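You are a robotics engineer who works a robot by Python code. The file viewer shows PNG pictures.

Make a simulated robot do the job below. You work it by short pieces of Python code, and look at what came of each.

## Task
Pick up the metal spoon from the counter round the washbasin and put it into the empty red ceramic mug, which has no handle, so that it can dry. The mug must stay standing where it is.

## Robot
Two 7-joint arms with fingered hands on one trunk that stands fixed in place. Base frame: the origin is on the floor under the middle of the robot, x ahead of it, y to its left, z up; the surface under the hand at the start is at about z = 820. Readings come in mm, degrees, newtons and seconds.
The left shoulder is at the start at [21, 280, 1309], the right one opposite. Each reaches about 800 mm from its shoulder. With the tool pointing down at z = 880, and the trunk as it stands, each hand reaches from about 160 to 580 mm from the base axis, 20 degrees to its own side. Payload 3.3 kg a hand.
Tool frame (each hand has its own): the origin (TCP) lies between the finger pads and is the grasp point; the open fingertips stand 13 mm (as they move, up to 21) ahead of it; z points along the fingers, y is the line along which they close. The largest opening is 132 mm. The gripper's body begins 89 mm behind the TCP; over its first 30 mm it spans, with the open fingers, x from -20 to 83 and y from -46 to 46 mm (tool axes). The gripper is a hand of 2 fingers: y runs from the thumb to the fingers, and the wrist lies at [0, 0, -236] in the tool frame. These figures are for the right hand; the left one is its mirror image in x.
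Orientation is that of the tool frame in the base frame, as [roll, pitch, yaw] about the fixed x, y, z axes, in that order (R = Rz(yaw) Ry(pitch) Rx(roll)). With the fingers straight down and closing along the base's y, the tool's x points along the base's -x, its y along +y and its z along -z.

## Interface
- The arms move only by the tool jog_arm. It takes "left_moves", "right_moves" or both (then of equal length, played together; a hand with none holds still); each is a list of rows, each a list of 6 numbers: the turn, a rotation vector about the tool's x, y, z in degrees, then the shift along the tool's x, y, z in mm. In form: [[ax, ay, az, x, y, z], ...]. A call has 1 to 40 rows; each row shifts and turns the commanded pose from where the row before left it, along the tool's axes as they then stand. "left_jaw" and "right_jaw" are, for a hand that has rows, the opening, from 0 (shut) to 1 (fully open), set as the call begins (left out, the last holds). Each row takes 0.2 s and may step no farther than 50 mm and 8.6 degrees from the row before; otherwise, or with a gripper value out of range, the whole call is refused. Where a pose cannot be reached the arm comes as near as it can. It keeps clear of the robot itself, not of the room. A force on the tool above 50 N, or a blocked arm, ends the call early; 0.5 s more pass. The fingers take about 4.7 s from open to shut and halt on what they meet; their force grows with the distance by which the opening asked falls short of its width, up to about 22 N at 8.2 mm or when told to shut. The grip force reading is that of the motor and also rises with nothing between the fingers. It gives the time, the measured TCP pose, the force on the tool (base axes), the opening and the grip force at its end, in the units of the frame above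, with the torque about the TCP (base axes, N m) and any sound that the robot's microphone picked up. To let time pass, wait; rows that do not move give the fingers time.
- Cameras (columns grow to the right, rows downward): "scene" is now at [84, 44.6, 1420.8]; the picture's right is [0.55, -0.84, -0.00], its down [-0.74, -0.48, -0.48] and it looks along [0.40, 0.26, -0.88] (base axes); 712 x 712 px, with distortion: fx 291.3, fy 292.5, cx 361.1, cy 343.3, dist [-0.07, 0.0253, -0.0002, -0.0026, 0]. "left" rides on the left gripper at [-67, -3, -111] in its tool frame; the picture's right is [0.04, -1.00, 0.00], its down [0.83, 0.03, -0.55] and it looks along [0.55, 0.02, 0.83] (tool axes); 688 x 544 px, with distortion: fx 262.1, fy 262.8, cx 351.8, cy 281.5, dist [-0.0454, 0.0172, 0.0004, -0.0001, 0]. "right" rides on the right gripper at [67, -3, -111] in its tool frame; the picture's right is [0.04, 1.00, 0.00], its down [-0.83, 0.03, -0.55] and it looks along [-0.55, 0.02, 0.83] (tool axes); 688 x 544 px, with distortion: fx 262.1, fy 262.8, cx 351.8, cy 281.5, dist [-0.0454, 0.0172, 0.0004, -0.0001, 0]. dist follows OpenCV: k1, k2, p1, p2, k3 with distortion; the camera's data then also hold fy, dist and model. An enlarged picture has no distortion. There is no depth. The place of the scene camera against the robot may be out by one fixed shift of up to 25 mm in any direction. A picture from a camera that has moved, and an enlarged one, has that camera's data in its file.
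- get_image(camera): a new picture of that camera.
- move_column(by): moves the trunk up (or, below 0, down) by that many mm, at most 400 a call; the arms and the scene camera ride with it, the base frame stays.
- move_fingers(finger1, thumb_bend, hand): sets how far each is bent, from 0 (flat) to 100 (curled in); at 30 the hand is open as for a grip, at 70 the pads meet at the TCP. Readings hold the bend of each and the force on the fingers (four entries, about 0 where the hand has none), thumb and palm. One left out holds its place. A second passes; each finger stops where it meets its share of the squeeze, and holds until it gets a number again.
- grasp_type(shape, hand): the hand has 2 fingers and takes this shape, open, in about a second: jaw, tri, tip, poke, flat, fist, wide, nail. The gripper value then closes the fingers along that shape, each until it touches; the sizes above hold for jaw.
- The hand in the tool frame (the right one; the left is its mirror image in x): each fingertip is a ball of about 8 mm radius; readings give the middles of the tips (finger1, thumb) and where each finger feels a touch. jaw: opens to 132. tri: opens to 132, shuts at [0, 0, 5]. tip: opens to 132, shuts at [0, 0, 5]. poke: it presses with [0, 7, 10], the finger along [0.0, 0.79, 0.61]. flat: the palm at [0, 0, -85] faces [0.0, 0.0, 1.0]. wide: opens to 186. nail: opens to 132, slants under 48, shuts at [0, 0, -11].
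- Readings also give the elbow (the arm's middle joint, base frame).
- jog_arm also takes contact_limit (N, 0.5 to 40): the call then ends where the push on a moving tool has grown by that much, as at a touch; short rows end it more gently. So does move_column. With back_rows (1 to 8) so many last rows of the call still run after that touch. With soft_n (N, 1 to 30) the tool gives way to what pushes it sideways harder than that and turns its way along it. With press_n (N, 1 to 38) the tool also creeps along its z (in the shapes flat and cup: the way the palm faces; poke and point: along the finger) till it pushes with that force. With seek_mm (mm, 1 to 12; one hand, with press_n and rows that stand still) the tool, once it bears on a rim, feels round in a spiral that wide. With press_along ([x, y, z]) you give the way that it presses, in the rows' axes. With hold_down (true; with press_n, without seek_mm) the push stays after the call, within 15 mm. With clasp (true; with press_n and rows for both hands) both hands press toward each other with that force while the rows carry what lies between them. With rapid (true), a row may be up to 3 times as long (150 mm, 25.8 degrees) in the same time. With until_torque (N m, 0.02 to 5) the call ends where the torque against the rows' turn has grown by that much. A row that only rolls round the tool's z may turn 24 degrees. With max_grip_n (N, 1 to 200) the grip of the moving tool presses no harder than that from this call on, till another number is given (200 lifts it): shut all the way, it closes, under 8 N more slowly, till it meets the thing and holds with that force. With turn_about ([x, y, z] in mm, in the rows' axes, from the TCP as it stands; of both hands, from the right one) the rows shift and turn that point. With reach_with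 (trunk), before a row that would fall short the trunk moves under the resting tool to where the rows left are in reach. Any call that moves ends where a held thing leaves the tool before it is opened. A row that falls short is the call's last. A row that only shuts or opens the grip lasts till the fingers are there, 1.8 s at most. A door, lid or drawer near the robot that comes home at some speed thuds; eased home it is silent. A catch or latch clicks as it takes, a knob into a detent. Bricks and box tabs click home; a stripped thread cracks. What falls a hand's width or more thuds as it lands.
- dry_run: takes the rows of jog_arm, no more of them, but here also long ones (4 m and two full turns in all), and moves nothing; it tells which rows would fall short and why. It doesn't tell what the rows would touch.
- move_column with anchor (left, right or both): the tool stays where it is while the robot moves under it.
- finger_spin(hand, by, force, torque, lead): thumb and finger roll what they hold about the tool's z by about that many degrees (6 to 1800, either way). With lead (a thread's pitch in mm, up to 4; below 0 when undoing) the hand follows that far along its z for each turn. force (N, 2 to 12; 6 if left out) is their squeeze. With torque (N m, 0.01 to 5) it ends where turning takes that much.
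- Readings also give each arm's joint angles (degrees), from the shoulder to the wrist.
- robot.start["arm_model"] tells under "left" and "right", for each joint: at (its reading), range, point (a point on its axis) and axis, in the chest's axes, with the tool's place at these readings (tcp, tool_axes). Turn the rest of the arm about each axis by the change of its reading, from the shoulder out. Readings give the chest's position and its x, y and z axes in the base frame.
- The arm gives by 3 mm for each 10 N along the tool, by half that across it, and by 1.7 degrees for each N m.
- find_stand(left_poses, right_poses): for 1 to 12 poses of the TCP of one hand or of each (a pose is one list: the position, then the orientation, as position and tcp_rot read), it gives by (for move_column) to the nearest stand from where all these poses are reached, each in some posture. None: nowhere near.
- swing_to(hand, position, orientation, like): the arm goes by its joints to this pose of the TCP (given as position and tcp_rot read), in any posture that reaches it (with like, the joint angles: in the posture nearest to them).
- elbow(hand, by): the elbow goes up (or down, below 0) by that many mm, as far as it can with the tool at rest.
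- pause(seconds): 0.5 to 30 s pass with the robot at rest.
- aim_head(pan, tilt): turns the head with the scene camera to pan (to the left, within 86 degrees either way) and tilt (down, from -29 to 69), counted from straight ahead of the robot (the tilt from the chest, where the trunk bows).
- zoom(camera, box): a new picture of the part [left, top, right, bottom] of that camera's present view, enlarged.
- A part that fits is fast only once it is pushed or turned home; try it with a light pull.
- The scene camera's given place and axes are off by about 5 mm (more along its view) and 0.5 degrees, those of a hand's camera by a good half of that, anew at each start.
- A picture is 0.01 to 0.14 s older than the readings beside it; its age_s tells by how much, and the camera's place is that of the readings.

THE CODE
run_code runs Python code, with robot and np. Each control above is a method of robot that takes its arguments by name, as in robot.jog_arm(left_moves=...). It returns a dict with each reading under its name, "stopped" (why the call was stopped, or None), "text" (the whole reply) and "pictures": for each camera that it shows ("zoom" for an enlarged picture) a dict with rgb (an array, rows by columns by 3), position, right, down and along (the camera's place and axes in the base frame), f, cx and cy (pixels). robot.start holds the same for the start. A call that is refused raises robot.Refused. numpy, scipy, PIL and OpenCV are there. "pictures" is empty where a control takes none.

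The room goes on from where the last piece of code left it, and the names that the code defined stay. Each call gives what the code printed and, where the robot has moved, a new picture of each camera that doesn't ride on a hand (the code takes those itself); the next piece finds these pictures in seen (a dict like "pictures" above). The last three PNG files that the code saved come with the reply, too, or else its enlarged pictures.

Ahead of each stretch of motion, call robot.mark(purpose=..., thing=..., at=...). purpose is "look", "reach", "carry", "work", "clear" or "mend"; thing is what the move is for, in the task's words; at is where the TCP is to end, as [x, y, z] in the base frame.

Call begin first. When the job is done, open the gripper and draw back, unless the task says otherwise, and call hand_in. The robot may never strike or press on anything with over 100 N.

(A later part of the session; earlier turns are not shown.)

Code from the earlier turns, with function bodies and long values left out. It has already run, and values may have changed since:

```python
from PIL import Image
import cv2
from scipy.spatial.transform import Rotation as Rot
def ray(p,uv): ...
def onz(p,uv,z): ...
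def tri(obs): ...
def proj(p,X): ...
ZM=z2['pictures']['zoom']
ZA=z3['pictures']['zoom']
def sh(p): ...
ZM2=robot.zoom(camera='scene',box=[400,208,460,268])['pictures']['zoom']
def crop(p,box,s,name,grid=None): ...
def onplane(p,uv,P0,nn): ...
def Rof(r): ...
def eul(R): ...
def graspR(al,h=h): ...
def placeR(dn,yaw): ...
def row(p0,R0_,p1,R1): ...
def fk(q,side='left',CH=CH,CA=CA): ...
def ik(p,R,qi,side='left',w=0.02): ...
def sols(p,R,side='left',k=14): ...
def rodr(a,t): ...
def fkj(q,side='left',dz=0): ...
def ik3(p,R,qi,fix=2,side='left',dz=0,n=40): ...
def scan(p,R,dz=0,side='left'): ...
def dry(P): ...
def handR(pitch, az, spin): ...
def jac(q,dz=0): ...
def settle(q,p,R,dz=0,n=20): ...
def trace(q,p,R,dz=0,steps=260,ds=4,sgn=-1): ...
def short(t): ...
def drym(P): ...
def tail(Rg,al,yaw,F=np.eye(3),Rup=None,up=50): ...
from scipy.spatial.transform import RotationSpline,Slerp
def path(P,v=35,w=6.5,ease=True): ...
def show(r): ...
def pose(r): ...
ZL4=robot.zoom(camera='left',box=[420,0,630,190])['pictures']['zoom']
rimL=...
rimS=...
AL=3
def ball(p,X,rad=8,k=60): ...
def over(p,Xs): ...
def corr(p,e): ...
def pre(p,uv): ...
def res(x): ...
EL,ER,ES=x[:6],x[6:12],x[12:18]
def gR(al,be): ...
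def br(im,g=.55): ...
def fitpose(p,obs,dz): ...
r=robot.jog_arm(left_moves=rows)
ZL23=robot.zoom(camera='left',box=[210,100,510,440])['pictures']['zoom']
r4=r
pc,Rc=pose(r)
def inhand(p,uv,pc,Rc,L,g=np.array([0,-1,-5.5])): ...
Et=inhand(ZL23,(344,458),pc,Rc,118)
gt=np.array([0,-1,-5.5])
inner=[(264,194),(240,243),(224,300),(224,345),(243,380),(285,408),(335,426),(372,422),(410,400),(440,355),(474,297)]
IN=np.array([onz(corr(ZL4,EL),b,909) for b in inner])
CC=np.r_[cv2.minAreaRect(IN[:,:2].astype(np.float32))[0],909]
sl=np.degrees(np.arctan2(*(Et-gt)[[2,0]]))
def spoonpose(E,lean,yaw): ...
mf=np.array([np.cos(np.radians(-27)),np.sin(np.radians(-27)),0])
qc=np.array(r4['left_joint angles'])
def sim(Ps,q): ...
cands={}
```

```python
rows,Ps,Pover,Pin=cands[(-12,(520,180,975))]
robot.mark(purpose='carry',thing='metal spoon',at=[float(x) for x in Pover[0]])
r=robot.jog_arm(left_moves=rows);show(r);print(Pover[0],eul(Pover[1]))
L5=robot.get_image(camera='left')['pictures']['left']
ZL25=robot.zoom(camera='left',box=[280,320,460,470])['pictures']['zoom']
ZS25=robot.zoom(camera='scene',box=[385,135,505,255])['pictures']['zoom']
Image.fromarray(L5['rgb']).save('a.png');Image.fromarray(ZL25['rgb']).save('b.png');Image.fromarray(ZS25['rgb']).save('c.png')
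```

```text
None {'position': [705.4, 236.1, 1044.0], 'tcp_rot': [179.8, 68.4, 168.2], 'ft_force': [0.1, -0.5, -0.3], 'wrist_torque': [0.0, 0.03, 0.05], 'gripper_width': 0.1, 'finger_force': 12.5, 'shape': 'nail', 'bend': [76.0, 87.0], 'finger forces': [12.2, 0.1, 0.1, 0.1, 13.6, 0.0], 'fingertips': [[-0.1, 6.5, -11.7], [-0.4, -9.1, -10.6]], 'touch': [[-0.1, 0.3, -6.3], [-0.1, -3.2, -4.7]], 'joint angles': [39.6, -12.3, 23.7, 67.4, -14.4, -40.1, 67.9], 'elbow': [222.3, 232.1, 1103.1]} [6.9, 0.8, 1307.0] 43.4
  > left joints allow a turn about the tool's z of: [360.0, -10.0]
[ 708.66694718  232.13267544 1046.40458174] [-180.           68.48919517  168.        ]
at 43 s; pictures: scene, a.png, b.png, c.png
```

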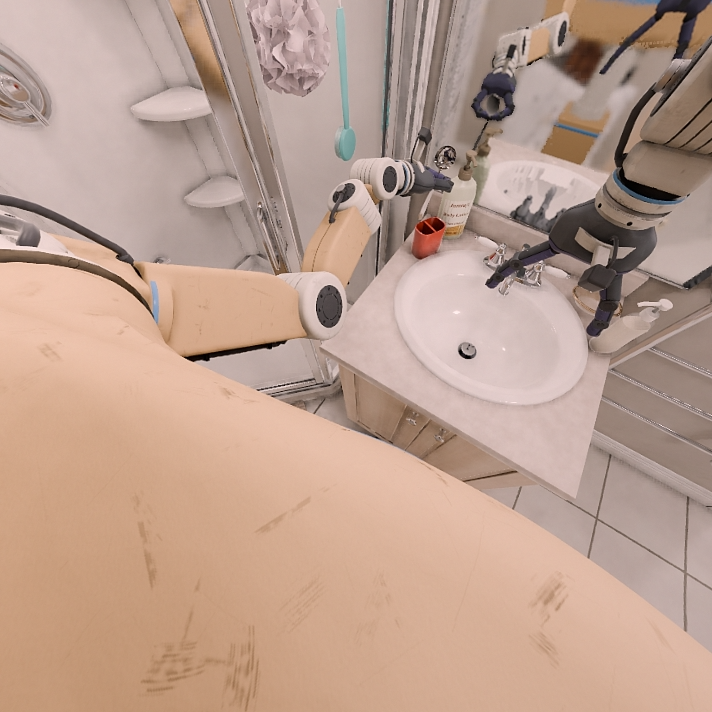

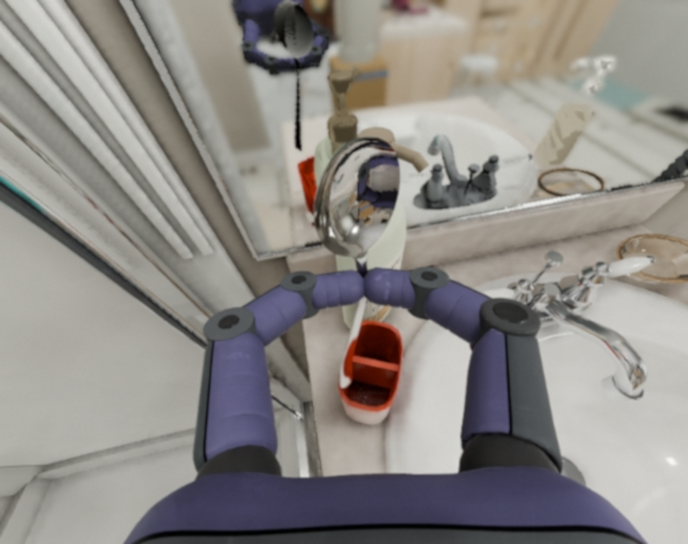

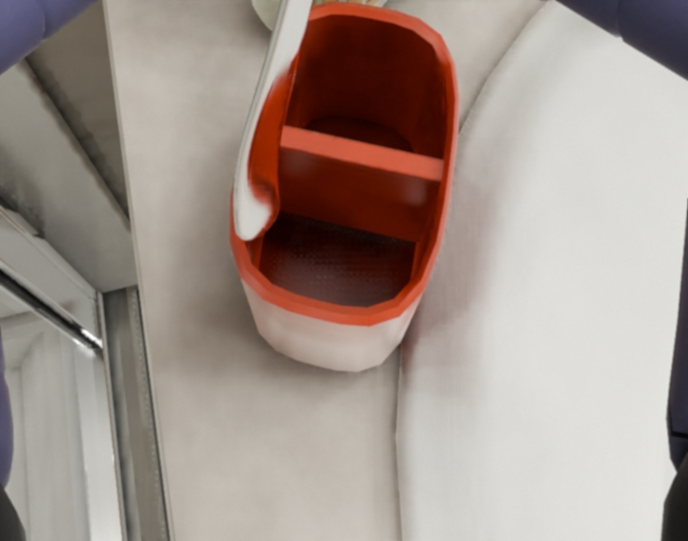

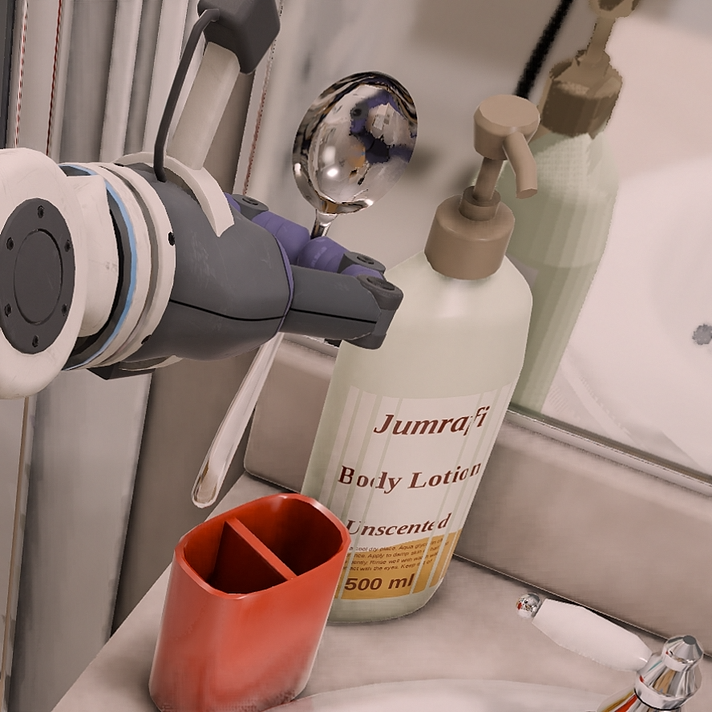

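```python
r5=r;pc,Rc=pose(r)
cL=corr(ZL25,EL);cS=corr(ZS25,ES)
E,e=tri([(cL,(246,239)),(cS,(200,507))]);print('end',E,e,Rc.T@(E-pc),np.linalg.norm(Rc.T@(E-pc)-gt))
Et2=inhand(ZL25,(246,239),pc,Rc,118);print(Et2,pc+Rc@Et2)
print('dl',tri([(cL,(283,137)),(cS,(229,521))]),tri([(cL,(283,137)),(corr(ZL4,EL),(271,178))]),'dr',tri([(cL,(442,170)),(cS,(294,579))]),tri([(cL,(442,170)),(corr(ZL4,EL),(481,283))]))
inner2=[(281,148),(250,215),(250,255),(268,283),(310,300),(360,308),(398,298),(420,270),(432,228),(440,182)]
IN2=np.array([onz(cL,b,909) for b in inner2]);print(IN2.round());print(cv2.minAreaRect(IN2[:,:2].astype(np.float32)))
print('floor at divider',[onplane(cL,uv,onz(cL,(360,164),908),mf).round() for uv in [(285,213),(350,227),(412,241)]])
print('pump',tri([(corr(L5,EL),(377,137)),(cS,(508,115))]),'spout',tri([(corr(L5,EL),(424,168)),(cS,(527,193))]))
print('bowl tip',tri([(corr(L5,EL),(372,138)),(cS,(385,73))]),'junction',tri([(corr(L5,EL),(360,256)),(cS,(327,212))]))
print('bottle base',[onz(cS,b,820).round() for b in [(335,622),(375,622),(410,612),(435,592)]],[onz(corr(ZL4,EL),b,820).round() for b in [(173,80),(185,125),(215,146),(245,146)]])
```

```text
end [681.2 254.8 933. ] [1.9, 1.9] [113.33327816  13.30259302  15.32772263] 116.11541730072655
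[115.07017995  14.91725709  15.22425179] [680.80493166 256.53167784 931.42523431]
dl (array([707. , 244.4, 912.6]), [2.1, 2.1]) (array([715. , 243.1, 899.4]), [2.6, 2.6]) dr (array([691.8, 204.3, 907.9]), [0.1, 0.1]) (array([691.8, 204.2, 908.1]), [0.1, 0.1])
[[707. 244. 909.]
 [692. 255. 909.]
 [682. 257. 909.]
 [675. 254. 909.]
 [669. 245. 909.]
 [665. 234. 909.]
 [665. 224. 909.]
 [670. 217. 909.]
 [679. 211. 909.]
 [689. 206. 909.]]
((683.0096435546875, 233.7670440673828), (45.55601119995117, 34.23977279663086), 64.8492660522461)
floor at divider [array([708., 244., 839.]), array([699., 225., 843.]), array([690., 208., 846.])]
pump (array([ 803.5,  199.7, 1061.3]), [0.4, 0.4]) spout (array([ 773.2,  175.9, 1052.1]), [0.3, 0.3])
bowl tip (array([ 715.8,  227.9, 1106.2]), [1.1, 1.1]) junction (array([ 704.4,  234.6, 1059.9]), [1.4, 1.4])
bottle base [array([777., 200., 820.]), array([788., 182., 820.]), array([805., 170., 820.]), array([827., 165., 820.])] [array([790., 235., 820.]), array([778., 231., 820.]), array([772., 221., 820.]), array([772., 212., 820.])]
at 43 s; pictures: none, as the robot has not moved
```

```python
ZL26=robot.zoom(camera='left',box=[330,320,420,425])['pictures']['zoom']
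Image.fromarray(br(ZL26['rgb'],.45)).resize((1376,1082),Image.BICUBIC).save('a.png')
Image.fromarray(br(ZL4['rgb'],.4)).save('b.png')
print('far floor',onplane(cL,(350,118),onz(cL,(365,16),909),mf))
print(cL['position'])
```

```text
far floor [739.05562282 213.92640593 825.02677931]
[ 627.73987325  252.39653832 1149.29657666]
at 43 s; pictures: a.png, b.png
```

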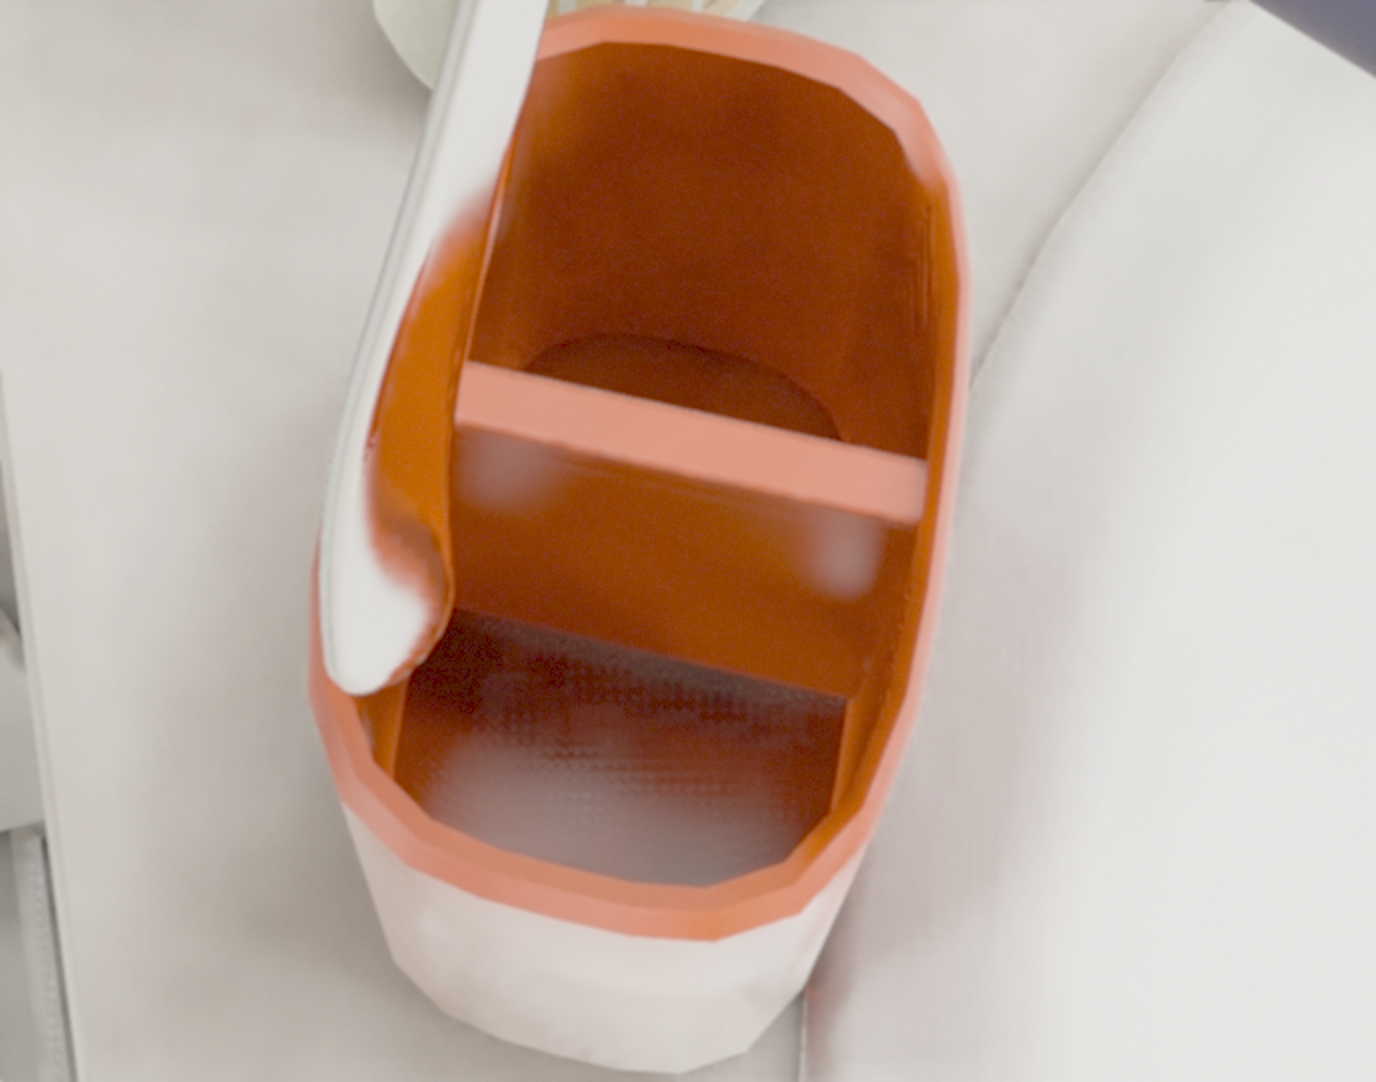

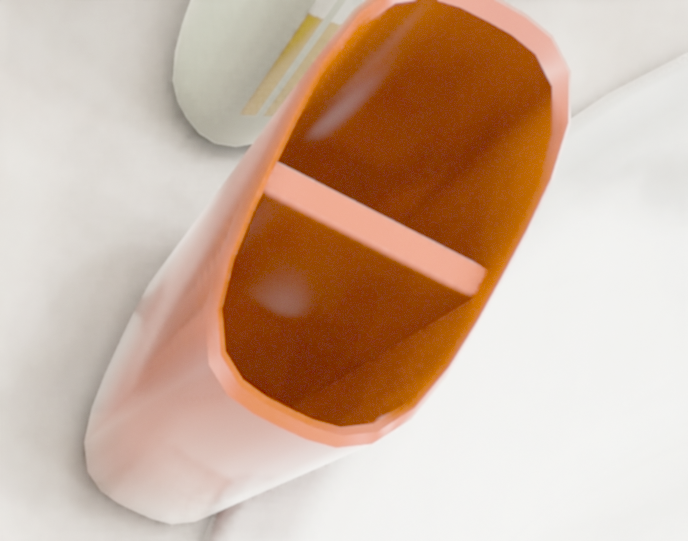

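```python
Et2=inhand(ZL26,(190,343),pc,Rc,117.5);E0=pc+Rc@Et2
CC=np.array([683.4,234.3,909.]);ml=np.array([-mf[1],mf[0],0])
Rin=rodr(ml,np.radians(2))@Rc
def EP(E,R): return (np.array(E,float)-R@Et2,R)
P=[(pc,Rc),EP(CC+ml*4+[0,0,11],Rc),EP(CC+ml*1.5-mf*1+[0,0,-12],Rc),EP(CC+ml*2.5-mf*6.5+[0,0,-62],Rin)]
rows,Ps=path(P,v=5,w=2)
for p,R in Ps[::2]+[Ps[-1]]:
    e=p+R@Et2;g=p+R@gt;k=e+(g-e)*max(0,909-e[2])/(g-e)[2]
    print(e.round(),'end',round((e-CC)@mf,1),round((e-CC)@ml,1),'at rim',round((k-CC)@mf,1),round((k-CC)@ml,1))
t=robot.dry_run(left_moves=rows)['text'];print(len(rows),t);assert t.startswith('every')
robot.mark(purpose='carry',thing='metal spoon',at=[float(x) for x in P[-1][0]-[0,0,21]])
r=robot.jog_arm(left_moves=rows,contact_limit=2.5);show(r);print(P[-1][0])
ZL27=robot.zoom(camera='left',box=[230,120,510,500])['pictures']['zoom']
ZS27=robot.zoom(camera='scene',box=[380,155,500,275])['pictures']['zoom']
Image.fromarray(br(ZL27['rgb'],.7)).resize((1376,1082),Image.BICUBIC).save('a.png');Image.fromarray(ZS27['rgb']).save('b.png')
```

```text
[681. 255. 932.] end -11.7 16.9 at rim -11.7 16.9
[682. 250. 930.] end -8.6 13.6 at rim -8.6 13.6
[684. 242. 926.] end -2.8 7.4 at rim -2.8 7.4
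[685. 237. 918.] end 0.1 3.6 at rim 0.1 3.6
[684. 236. 908.] end -0.3 2.3 at rim -0.1 2.3
[683. 236. 899.] end -0.9 1.5 at rim 1.4 0.9
[683. 236. 889.] end -1.3 1.4 at rim 3.2 0.1
[682. 236. 880.] end -2.1 1.3 at rim 4.7 -0.6
[681. 237. 870.] end -3.0 1.4 at rim 6.2 -1.2
[680. 238. 861.] end -4.3 1.6 at rim 7.6 -1.6
[679. 239. 852.] end -5.7 2.1 at rim 9.1 -1.7
[679. 239. 847.] end -6.5 2.5 at rim 9.8 -1.7
[679. 239. 847.] end -6.5 2.5 at rim 9.8 -1.7
22 every row is in reach
left fingertips at the last pose, as now bent (base frame): [[699.0, 226.0, 963.0], [696.0, 211.0, 963.0]]
None {'position': [708.4, 216.9, 959.4], 'tcp_rot': [179.4, 66.6, 167.8], 'ft_force': [0.5, -0.6, -0.4], 'wrist_torque': [-0.01, 0.03, 0.0], 'gripper_width': 0.1, 'finger_force': 11.5, 'shape': 'nail', 'bend': [76.0, 87.0], 'finger forces': [12.5, 0.1, 0.0, 0.0, 13.9, 0.1], 'fingertips': [[-0.1, 6.5, -11.7], [-0.4, -9.1, -10.6]], 'touch': [[-0.6, 0.2, -7.0], [-0.1, -3.3, -4.4]], 'joint angles': [40.9, -10.2, 23.4, 47.1, -12.0, -23.5, 64.1], 'elbow': [229.5, 239.0, 1107.8]} [7.0, 0.8, 1307.0] 48.9
  > left joints allow a turn about the tool's z of: [360.0, -30.0]
[706.99712192 219.10875845 958.20777541]
at 49 s; pictures: scene, a.png, b.png
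```

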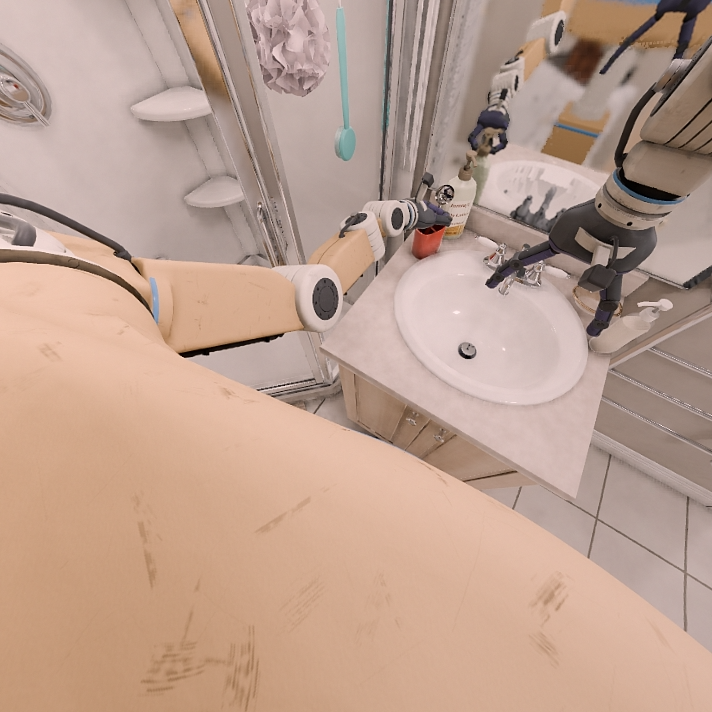

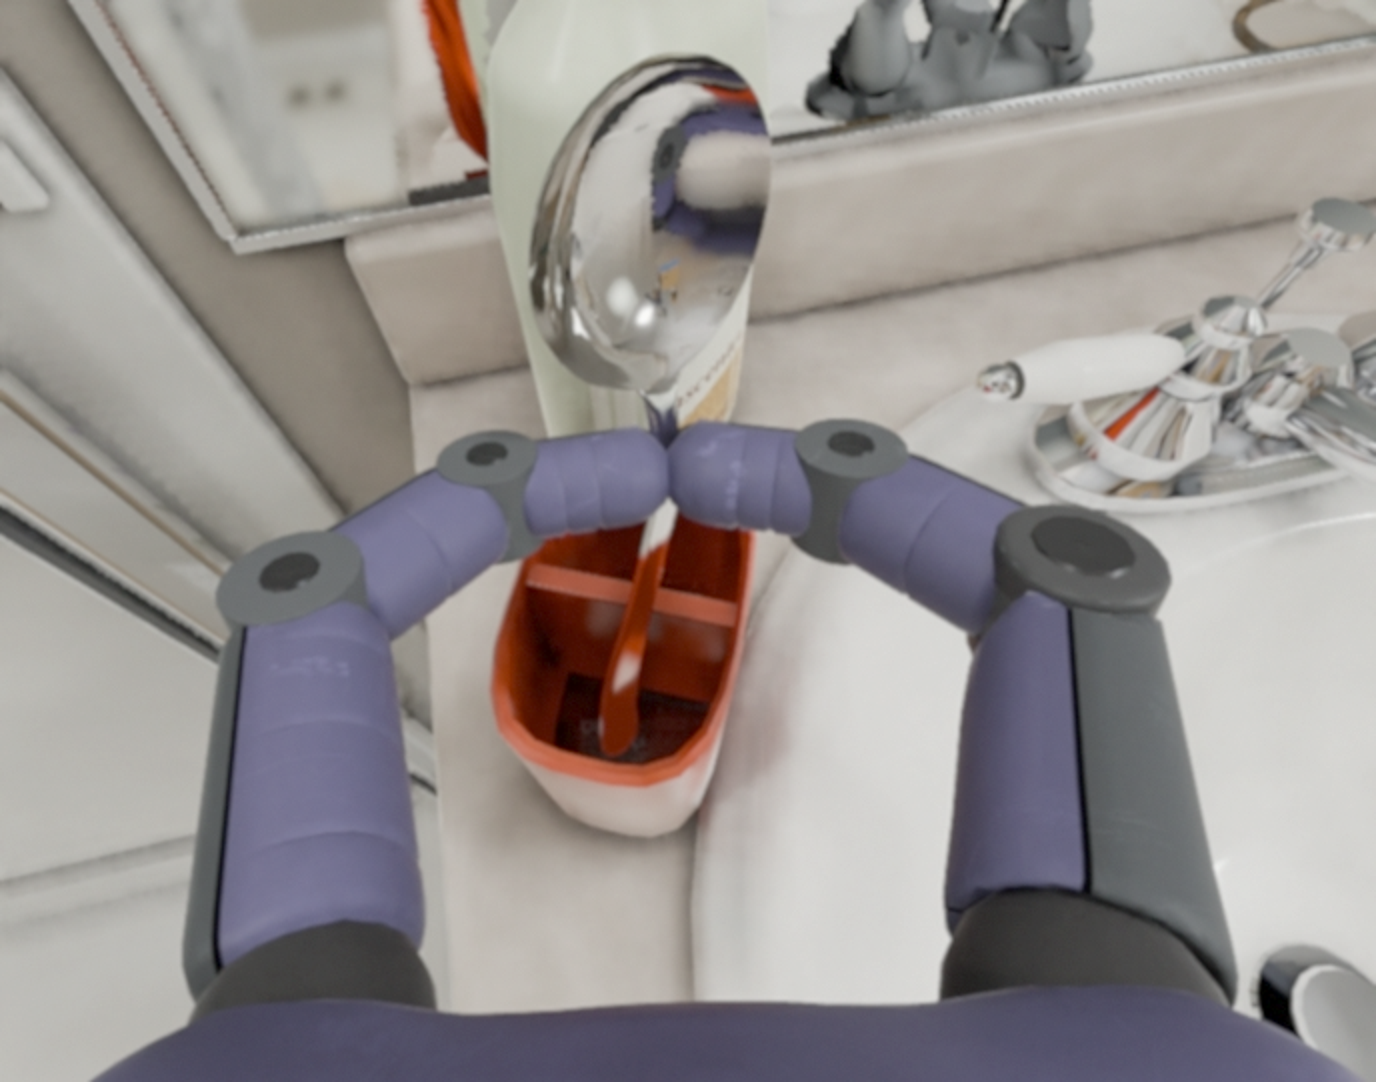

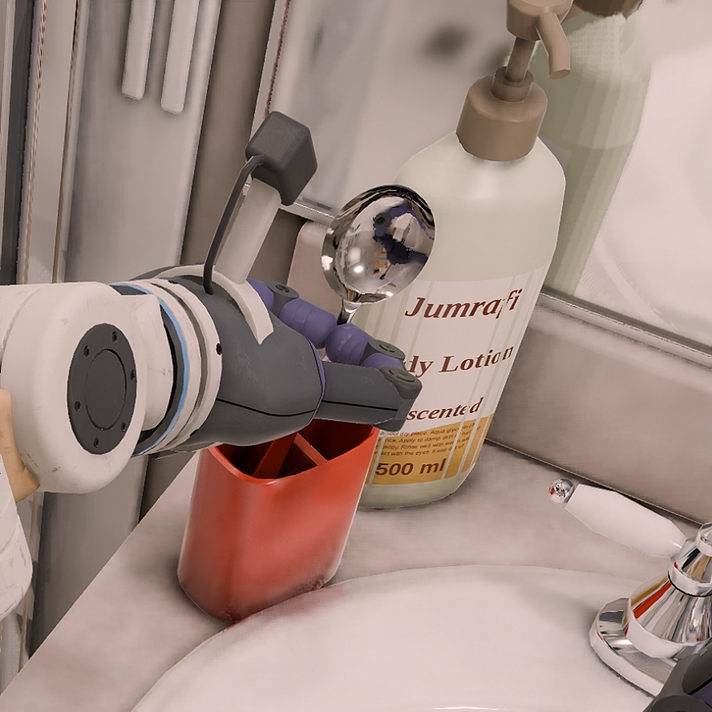

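```python
pc,Rc=pose(r);E=pc+Rc@Et2;print(E,(E-CC)@mf,(E-CC)@ml)
d=Rc.T@(np.array([0,0,-1.])-mf*0.2+ml*0.05)
rows=[[0,0,0]+[float(x) for x in d*s] for s in [3,3,3,2.5,2]+[1.2]*12]
robot.mark(purpose='carry',thing='metal spoon',at=[float(x) for x in pc+Rc@d*23])
r=robot.jog_arm(left_moves=rows,contact_limit=1.5);show(r)
pc,Rc=pose(r);E=pc+Rc@Et2;print(E,(E-CC)@mf,(E-CC)@ml)
ZL28=robot.zoom(camera='left',box=[230,120,510,500])['pictures']['zoom']
ZS28=robot.zoom(camera='scene',box=[380,155,500,275])['pictures']['zoom']
Image.fromarray(br(ZL28['rgb'],.7)).resize((1376,1082),Image.BICUBIC).save('a.png');Image.fromarray(ZS28['rgb']).save('b.png')
```

```text
[680.25786519 236.53523824 848.03195077] -3.8144395423285706 0.565112502425872
stopped in row 15 (left hand): the force on the tool changed by as much as was asked; the commanded pose now lies on the row's line, as far along as the tool got {'position': [705.0, 220.7, 936.4], 'tcp_rot': [179.5, 66.6, 167.9], 'ft_force': [-0.4, -0.5, 0.6], 'wrist_torque': [-0.01, 0.02, -0.05], 'gripper_width': 0.1, 'finger_force': 12.3, 'shape': 'nail', 'bend': [76.0, 87.0], 'finger forces': [13.3, 0.1, 0.1, 0.0, 14.1, 0.0], 'fingertips': [[-0.1, 6.5, -11.7], [-0.4, -9.1, -10.6]], 'touch': [[-0.5, 0.4, -5.8], [-0.9, -2.5, -4.1]], 'joint angles': [41.0, -8.8, 24.0, 41.8, -13.1, -19.0, 63.5], 'elbow': [228.5, 247.2, 1102.9]} [7.1, 0.9, 1307.0] 52.3
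  > left joints allow a turn about the tool's z of: [360.0, -60.0]
  > stopped in row 15 (left hand): the force on the tool changed by as much as was asked; the commanded pose now lies on the row's line, as far along as the tool got
[676.83880428 240.25572809 825.02277937] -8.549912167801748 2.3278720579727223
at 52 s; pictures: scene, a.png, b.png
```

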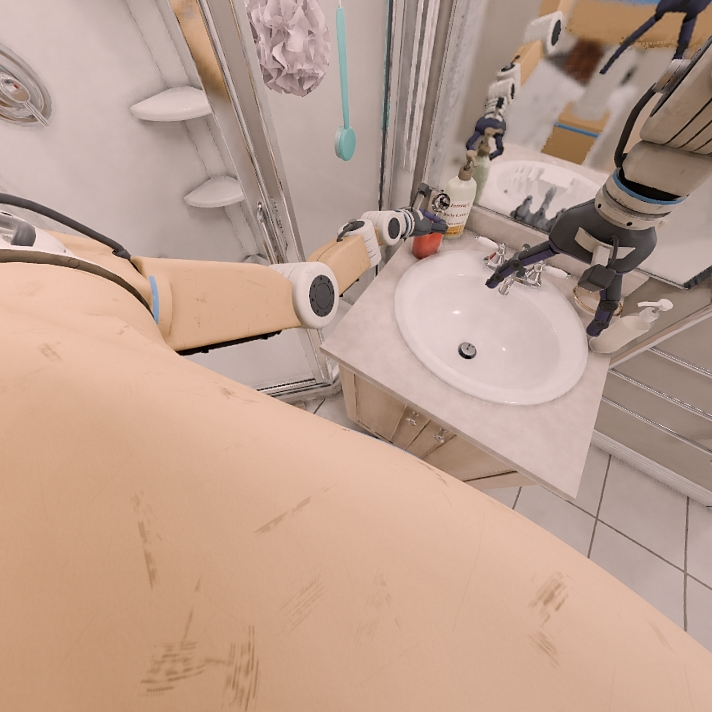

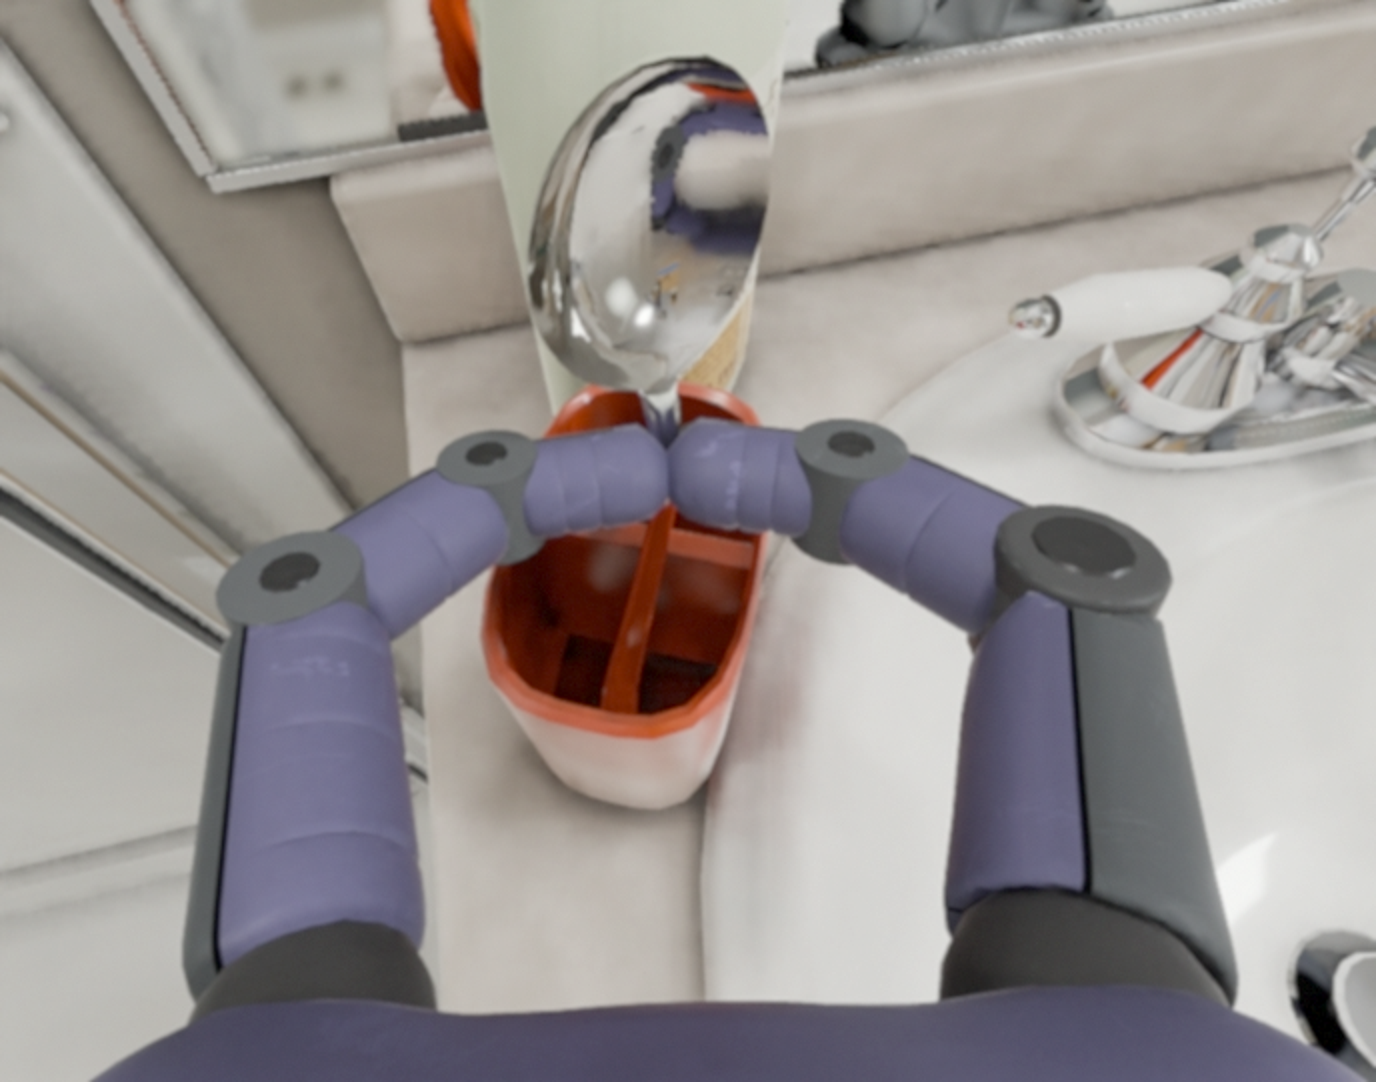

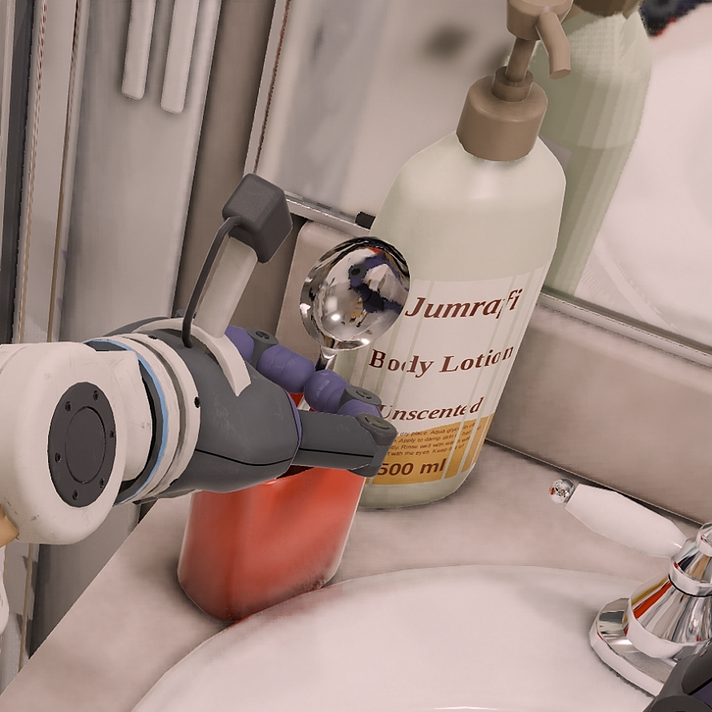

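```python
pc,Rc=pose(r);pb=pc-Rc[:,2]*125
back=[[0,0,0,0,0,-s] for s in (4,9,14,19,22,22,19,11,5)]
t=robot.dry_run(left_moves=back)['text'];print(t);assert t.startswith('every')
robot.mark(purpose='clear',thing='metal spoon',at=[float(x) for x in pb])
r=robot.jog_arm(left_moves=[[0]*6]*6+back,left_jaw=0.32);show(r)
ZL29=robot.zoom(camera='left',box=[250,100,470,340])['pictures']['zoom']
ZS29=robot.zoom(camera='scene',box=[380,170,500,290])['pictures']['zoom']
Image.fromarray(br(ZL29['rgb'],.7)).resize((1376,1082),Image.BICUBIC).save('a.png');Image.fromarray(np.hstack([ZM['rgb'],ZS29['rgb']])).save('b.png')
```

```text
every row is in reach
left fingertips at the last pose, as now bent (base frame): [[584.0, 251.0, 991.0], [581.0, 237.0, 991.0]]
None {'position': [591.0, 243.2, 987.5], 'tcp_rot': [179.5, 66.6, 167.8], 'ft_force': [0.5, 0.0, -0.2], 'wrist_torque': [0.02, -0.01, -0.02], 'gripper_width': 41.2, 'finger_force': 0.0, 'shape': 'nail', 'bend': [61.0, 44.0], 'finger forces': [0.1, 0.1, 0.0, 0.0, 0.0, 0.0], 'fingertips': [[0.4, 29.4, -11.0], [-0.2, -30.1, -11.2]], 'joint angles': [13.7, -5.4, 11.8, 94.4, -22.3, -41.5, 88.5], 'elbow': [114.1, 259.7, 1033.7]} [7.1, 2.0, 1307.5] 57.9
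  > left joints allow a turn about the tool's z of: [360.0, -20.0]
at 58 s; pictures: scene, a.png, b.png
```

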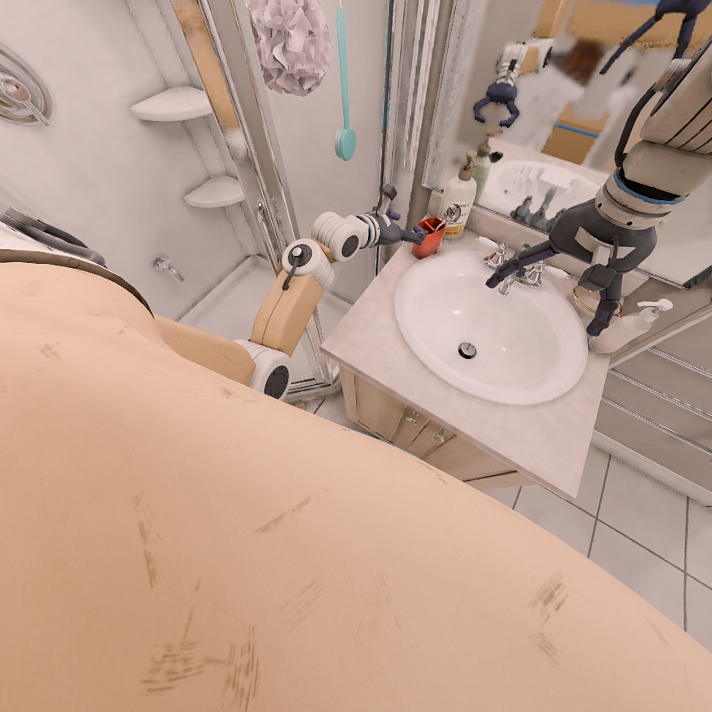

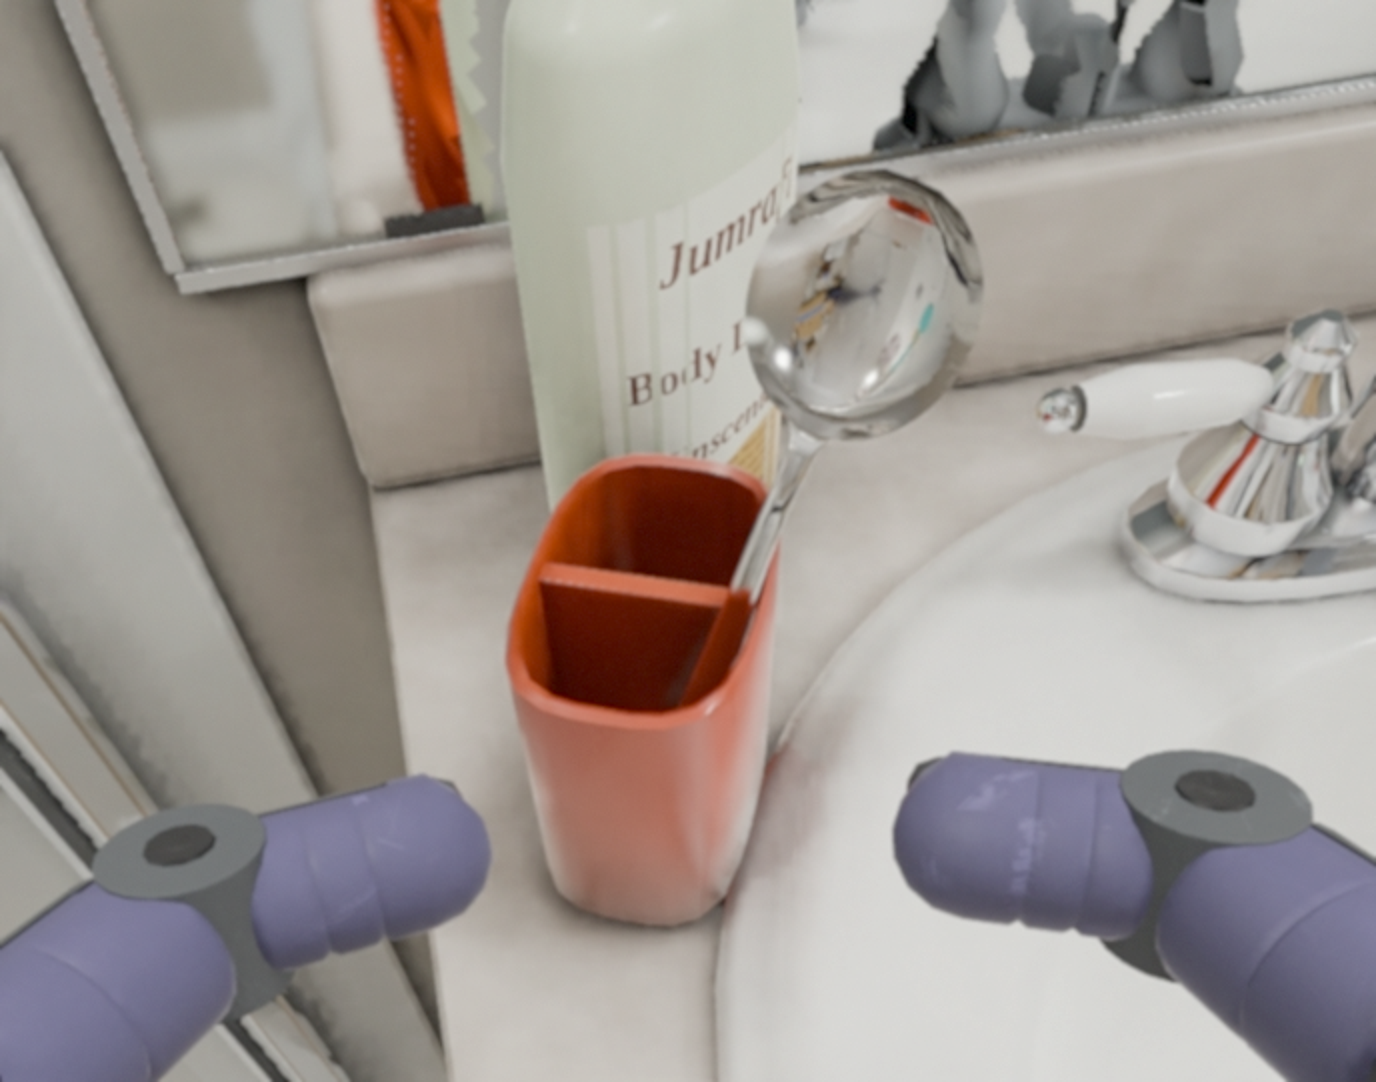

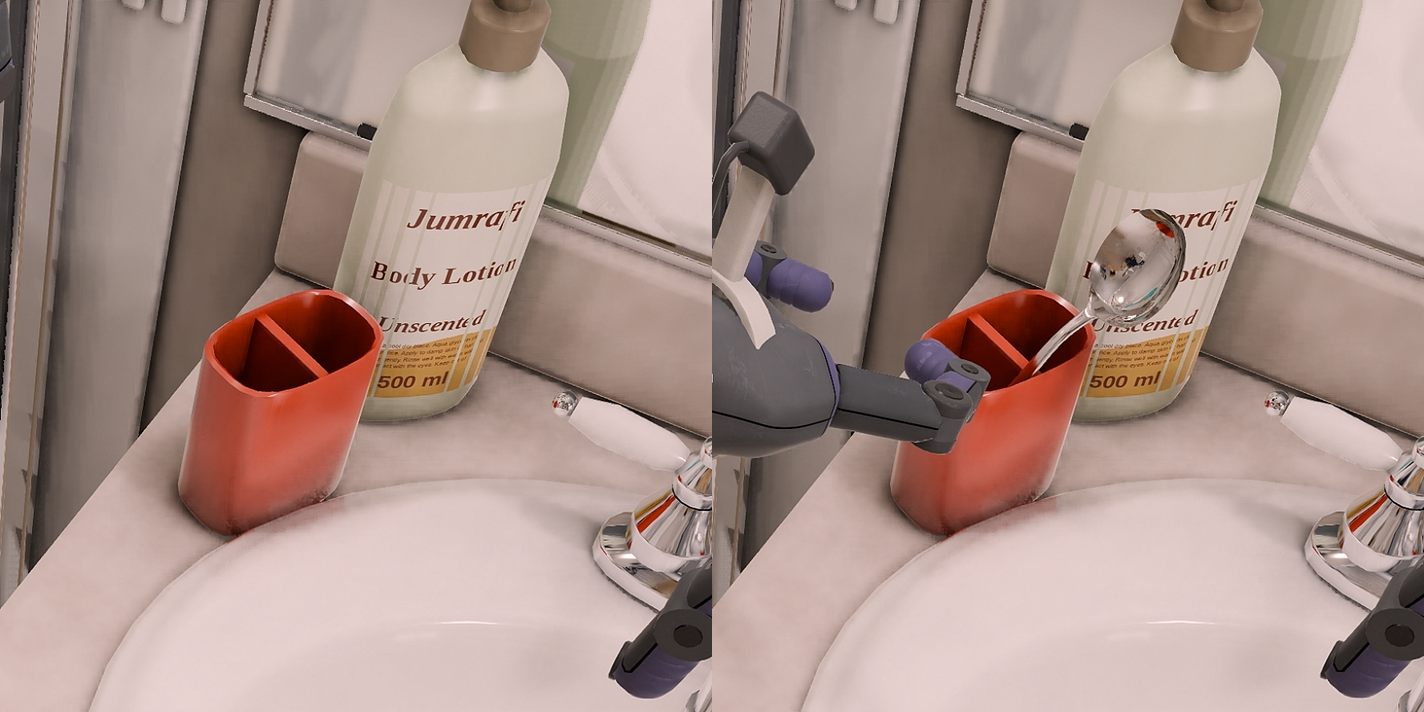

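```python
r=robot.pause(seconds=2)
Z=robot.zoom(camera='scene',box=[380,170,500,290])['pictures']['zoom']
print('junction',tri([(corr(ZL29,EL),(404,217)),(corr(ZS29,ES),(383,308))]),'tip',tri([(corr(ZL29,EL),(458,90)),(corr(ZS29,ES),(455,212))]))
Z2=robot.zoom(camera='scene',box=[310,150,690,530])['pictures']['zoom']
Image.fromarray(np.hstack([ZS29['rgb'],Z['rgb']])).save('a.png');Image.fromarray(np.hstack([ZA['rgb'],Z2['rgb']])).save('b.png')
```

```text
junction (array([703.2, 191.3, 940.8]), [1.4, 1.4]) tip (array([708.4, 174.6, 988.5]), [3.1, 3.1])
at 60 s; pictures: scene, a.png, b.png
```

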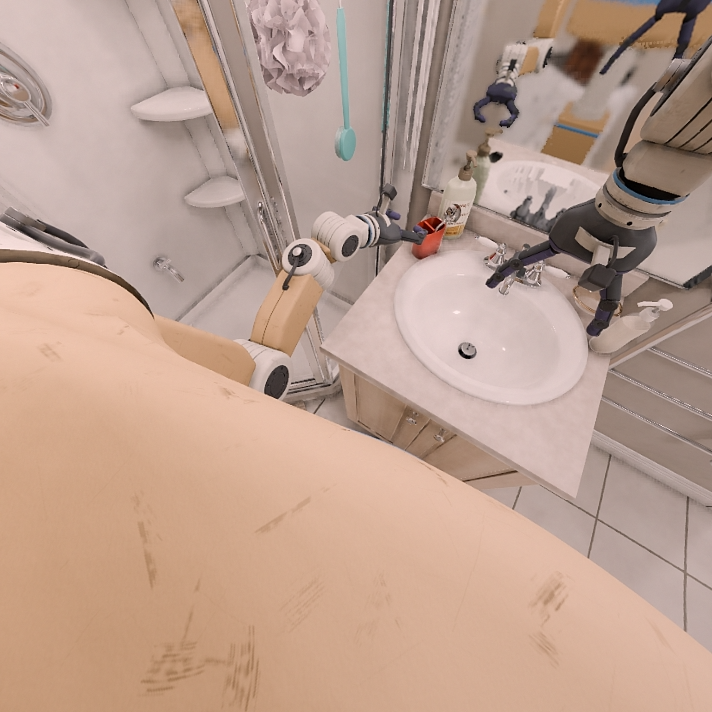

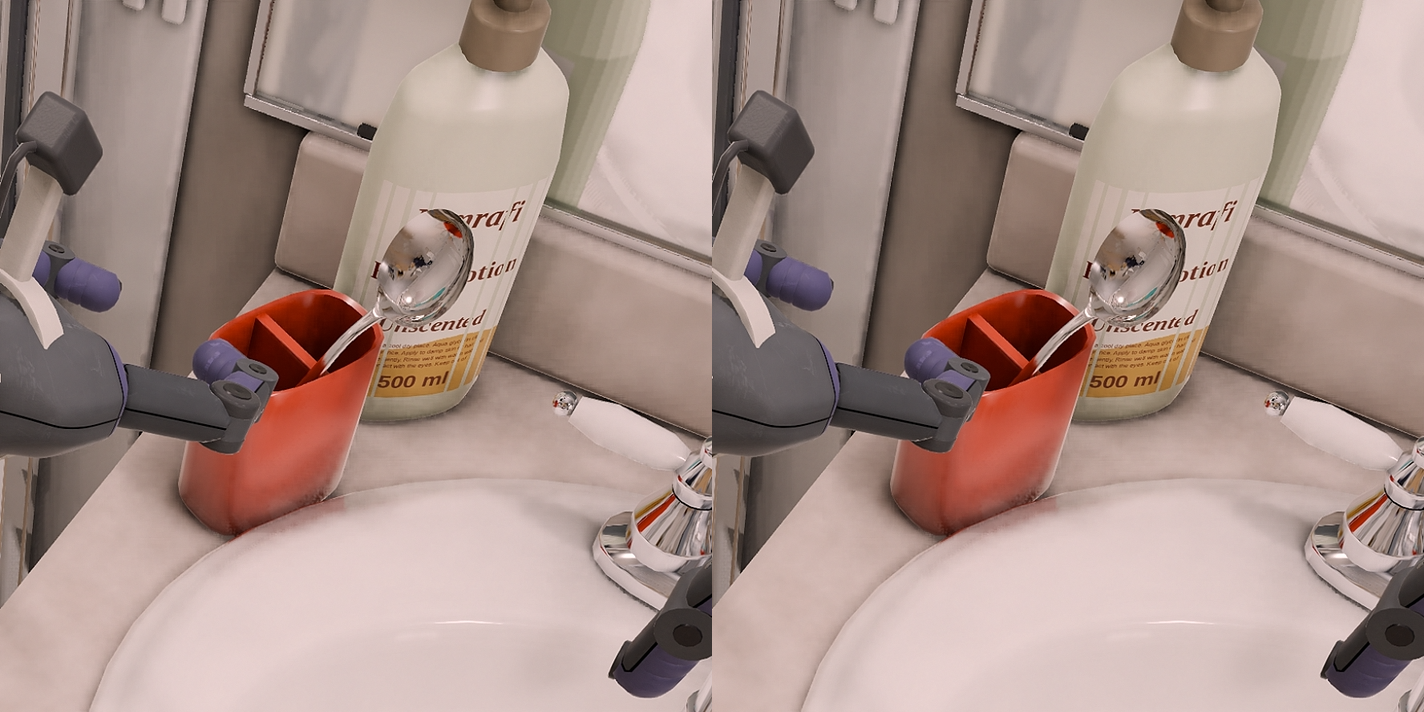

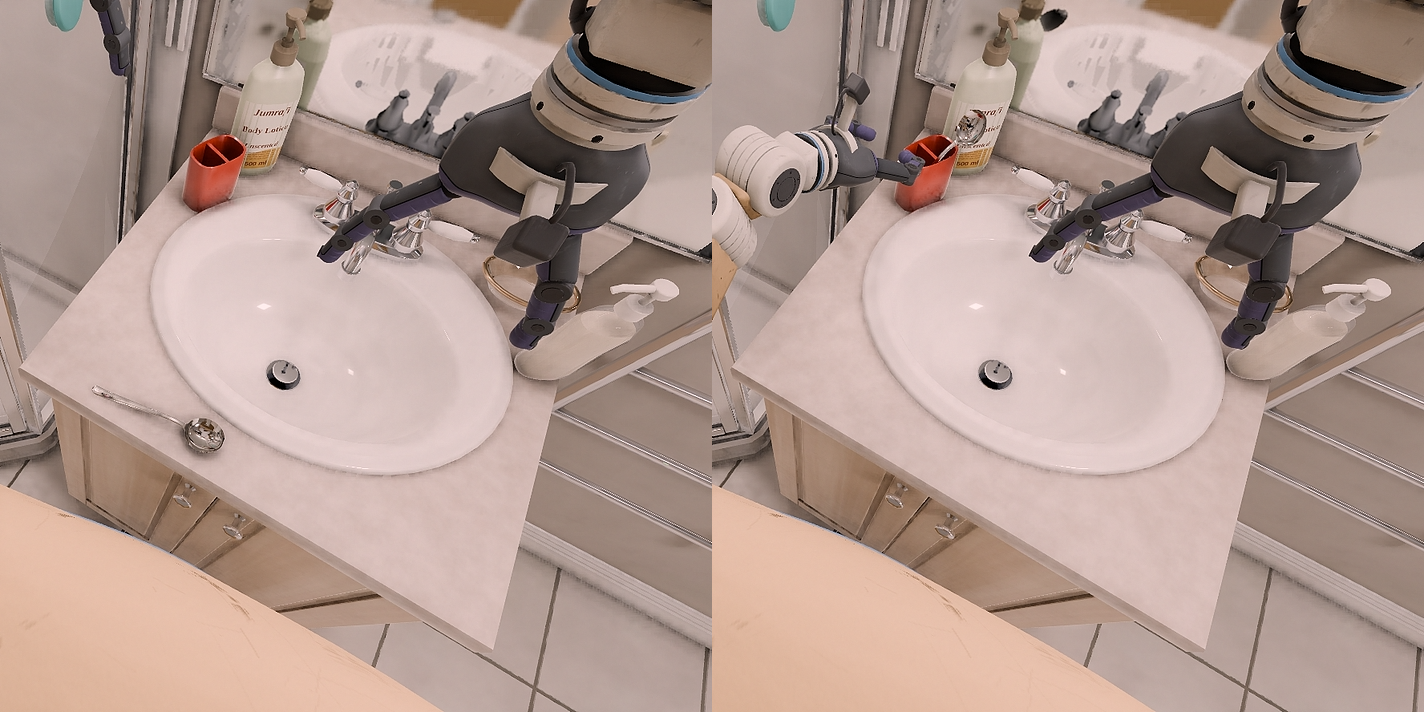

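Request:
hand_in()

```text
Handed in.
```

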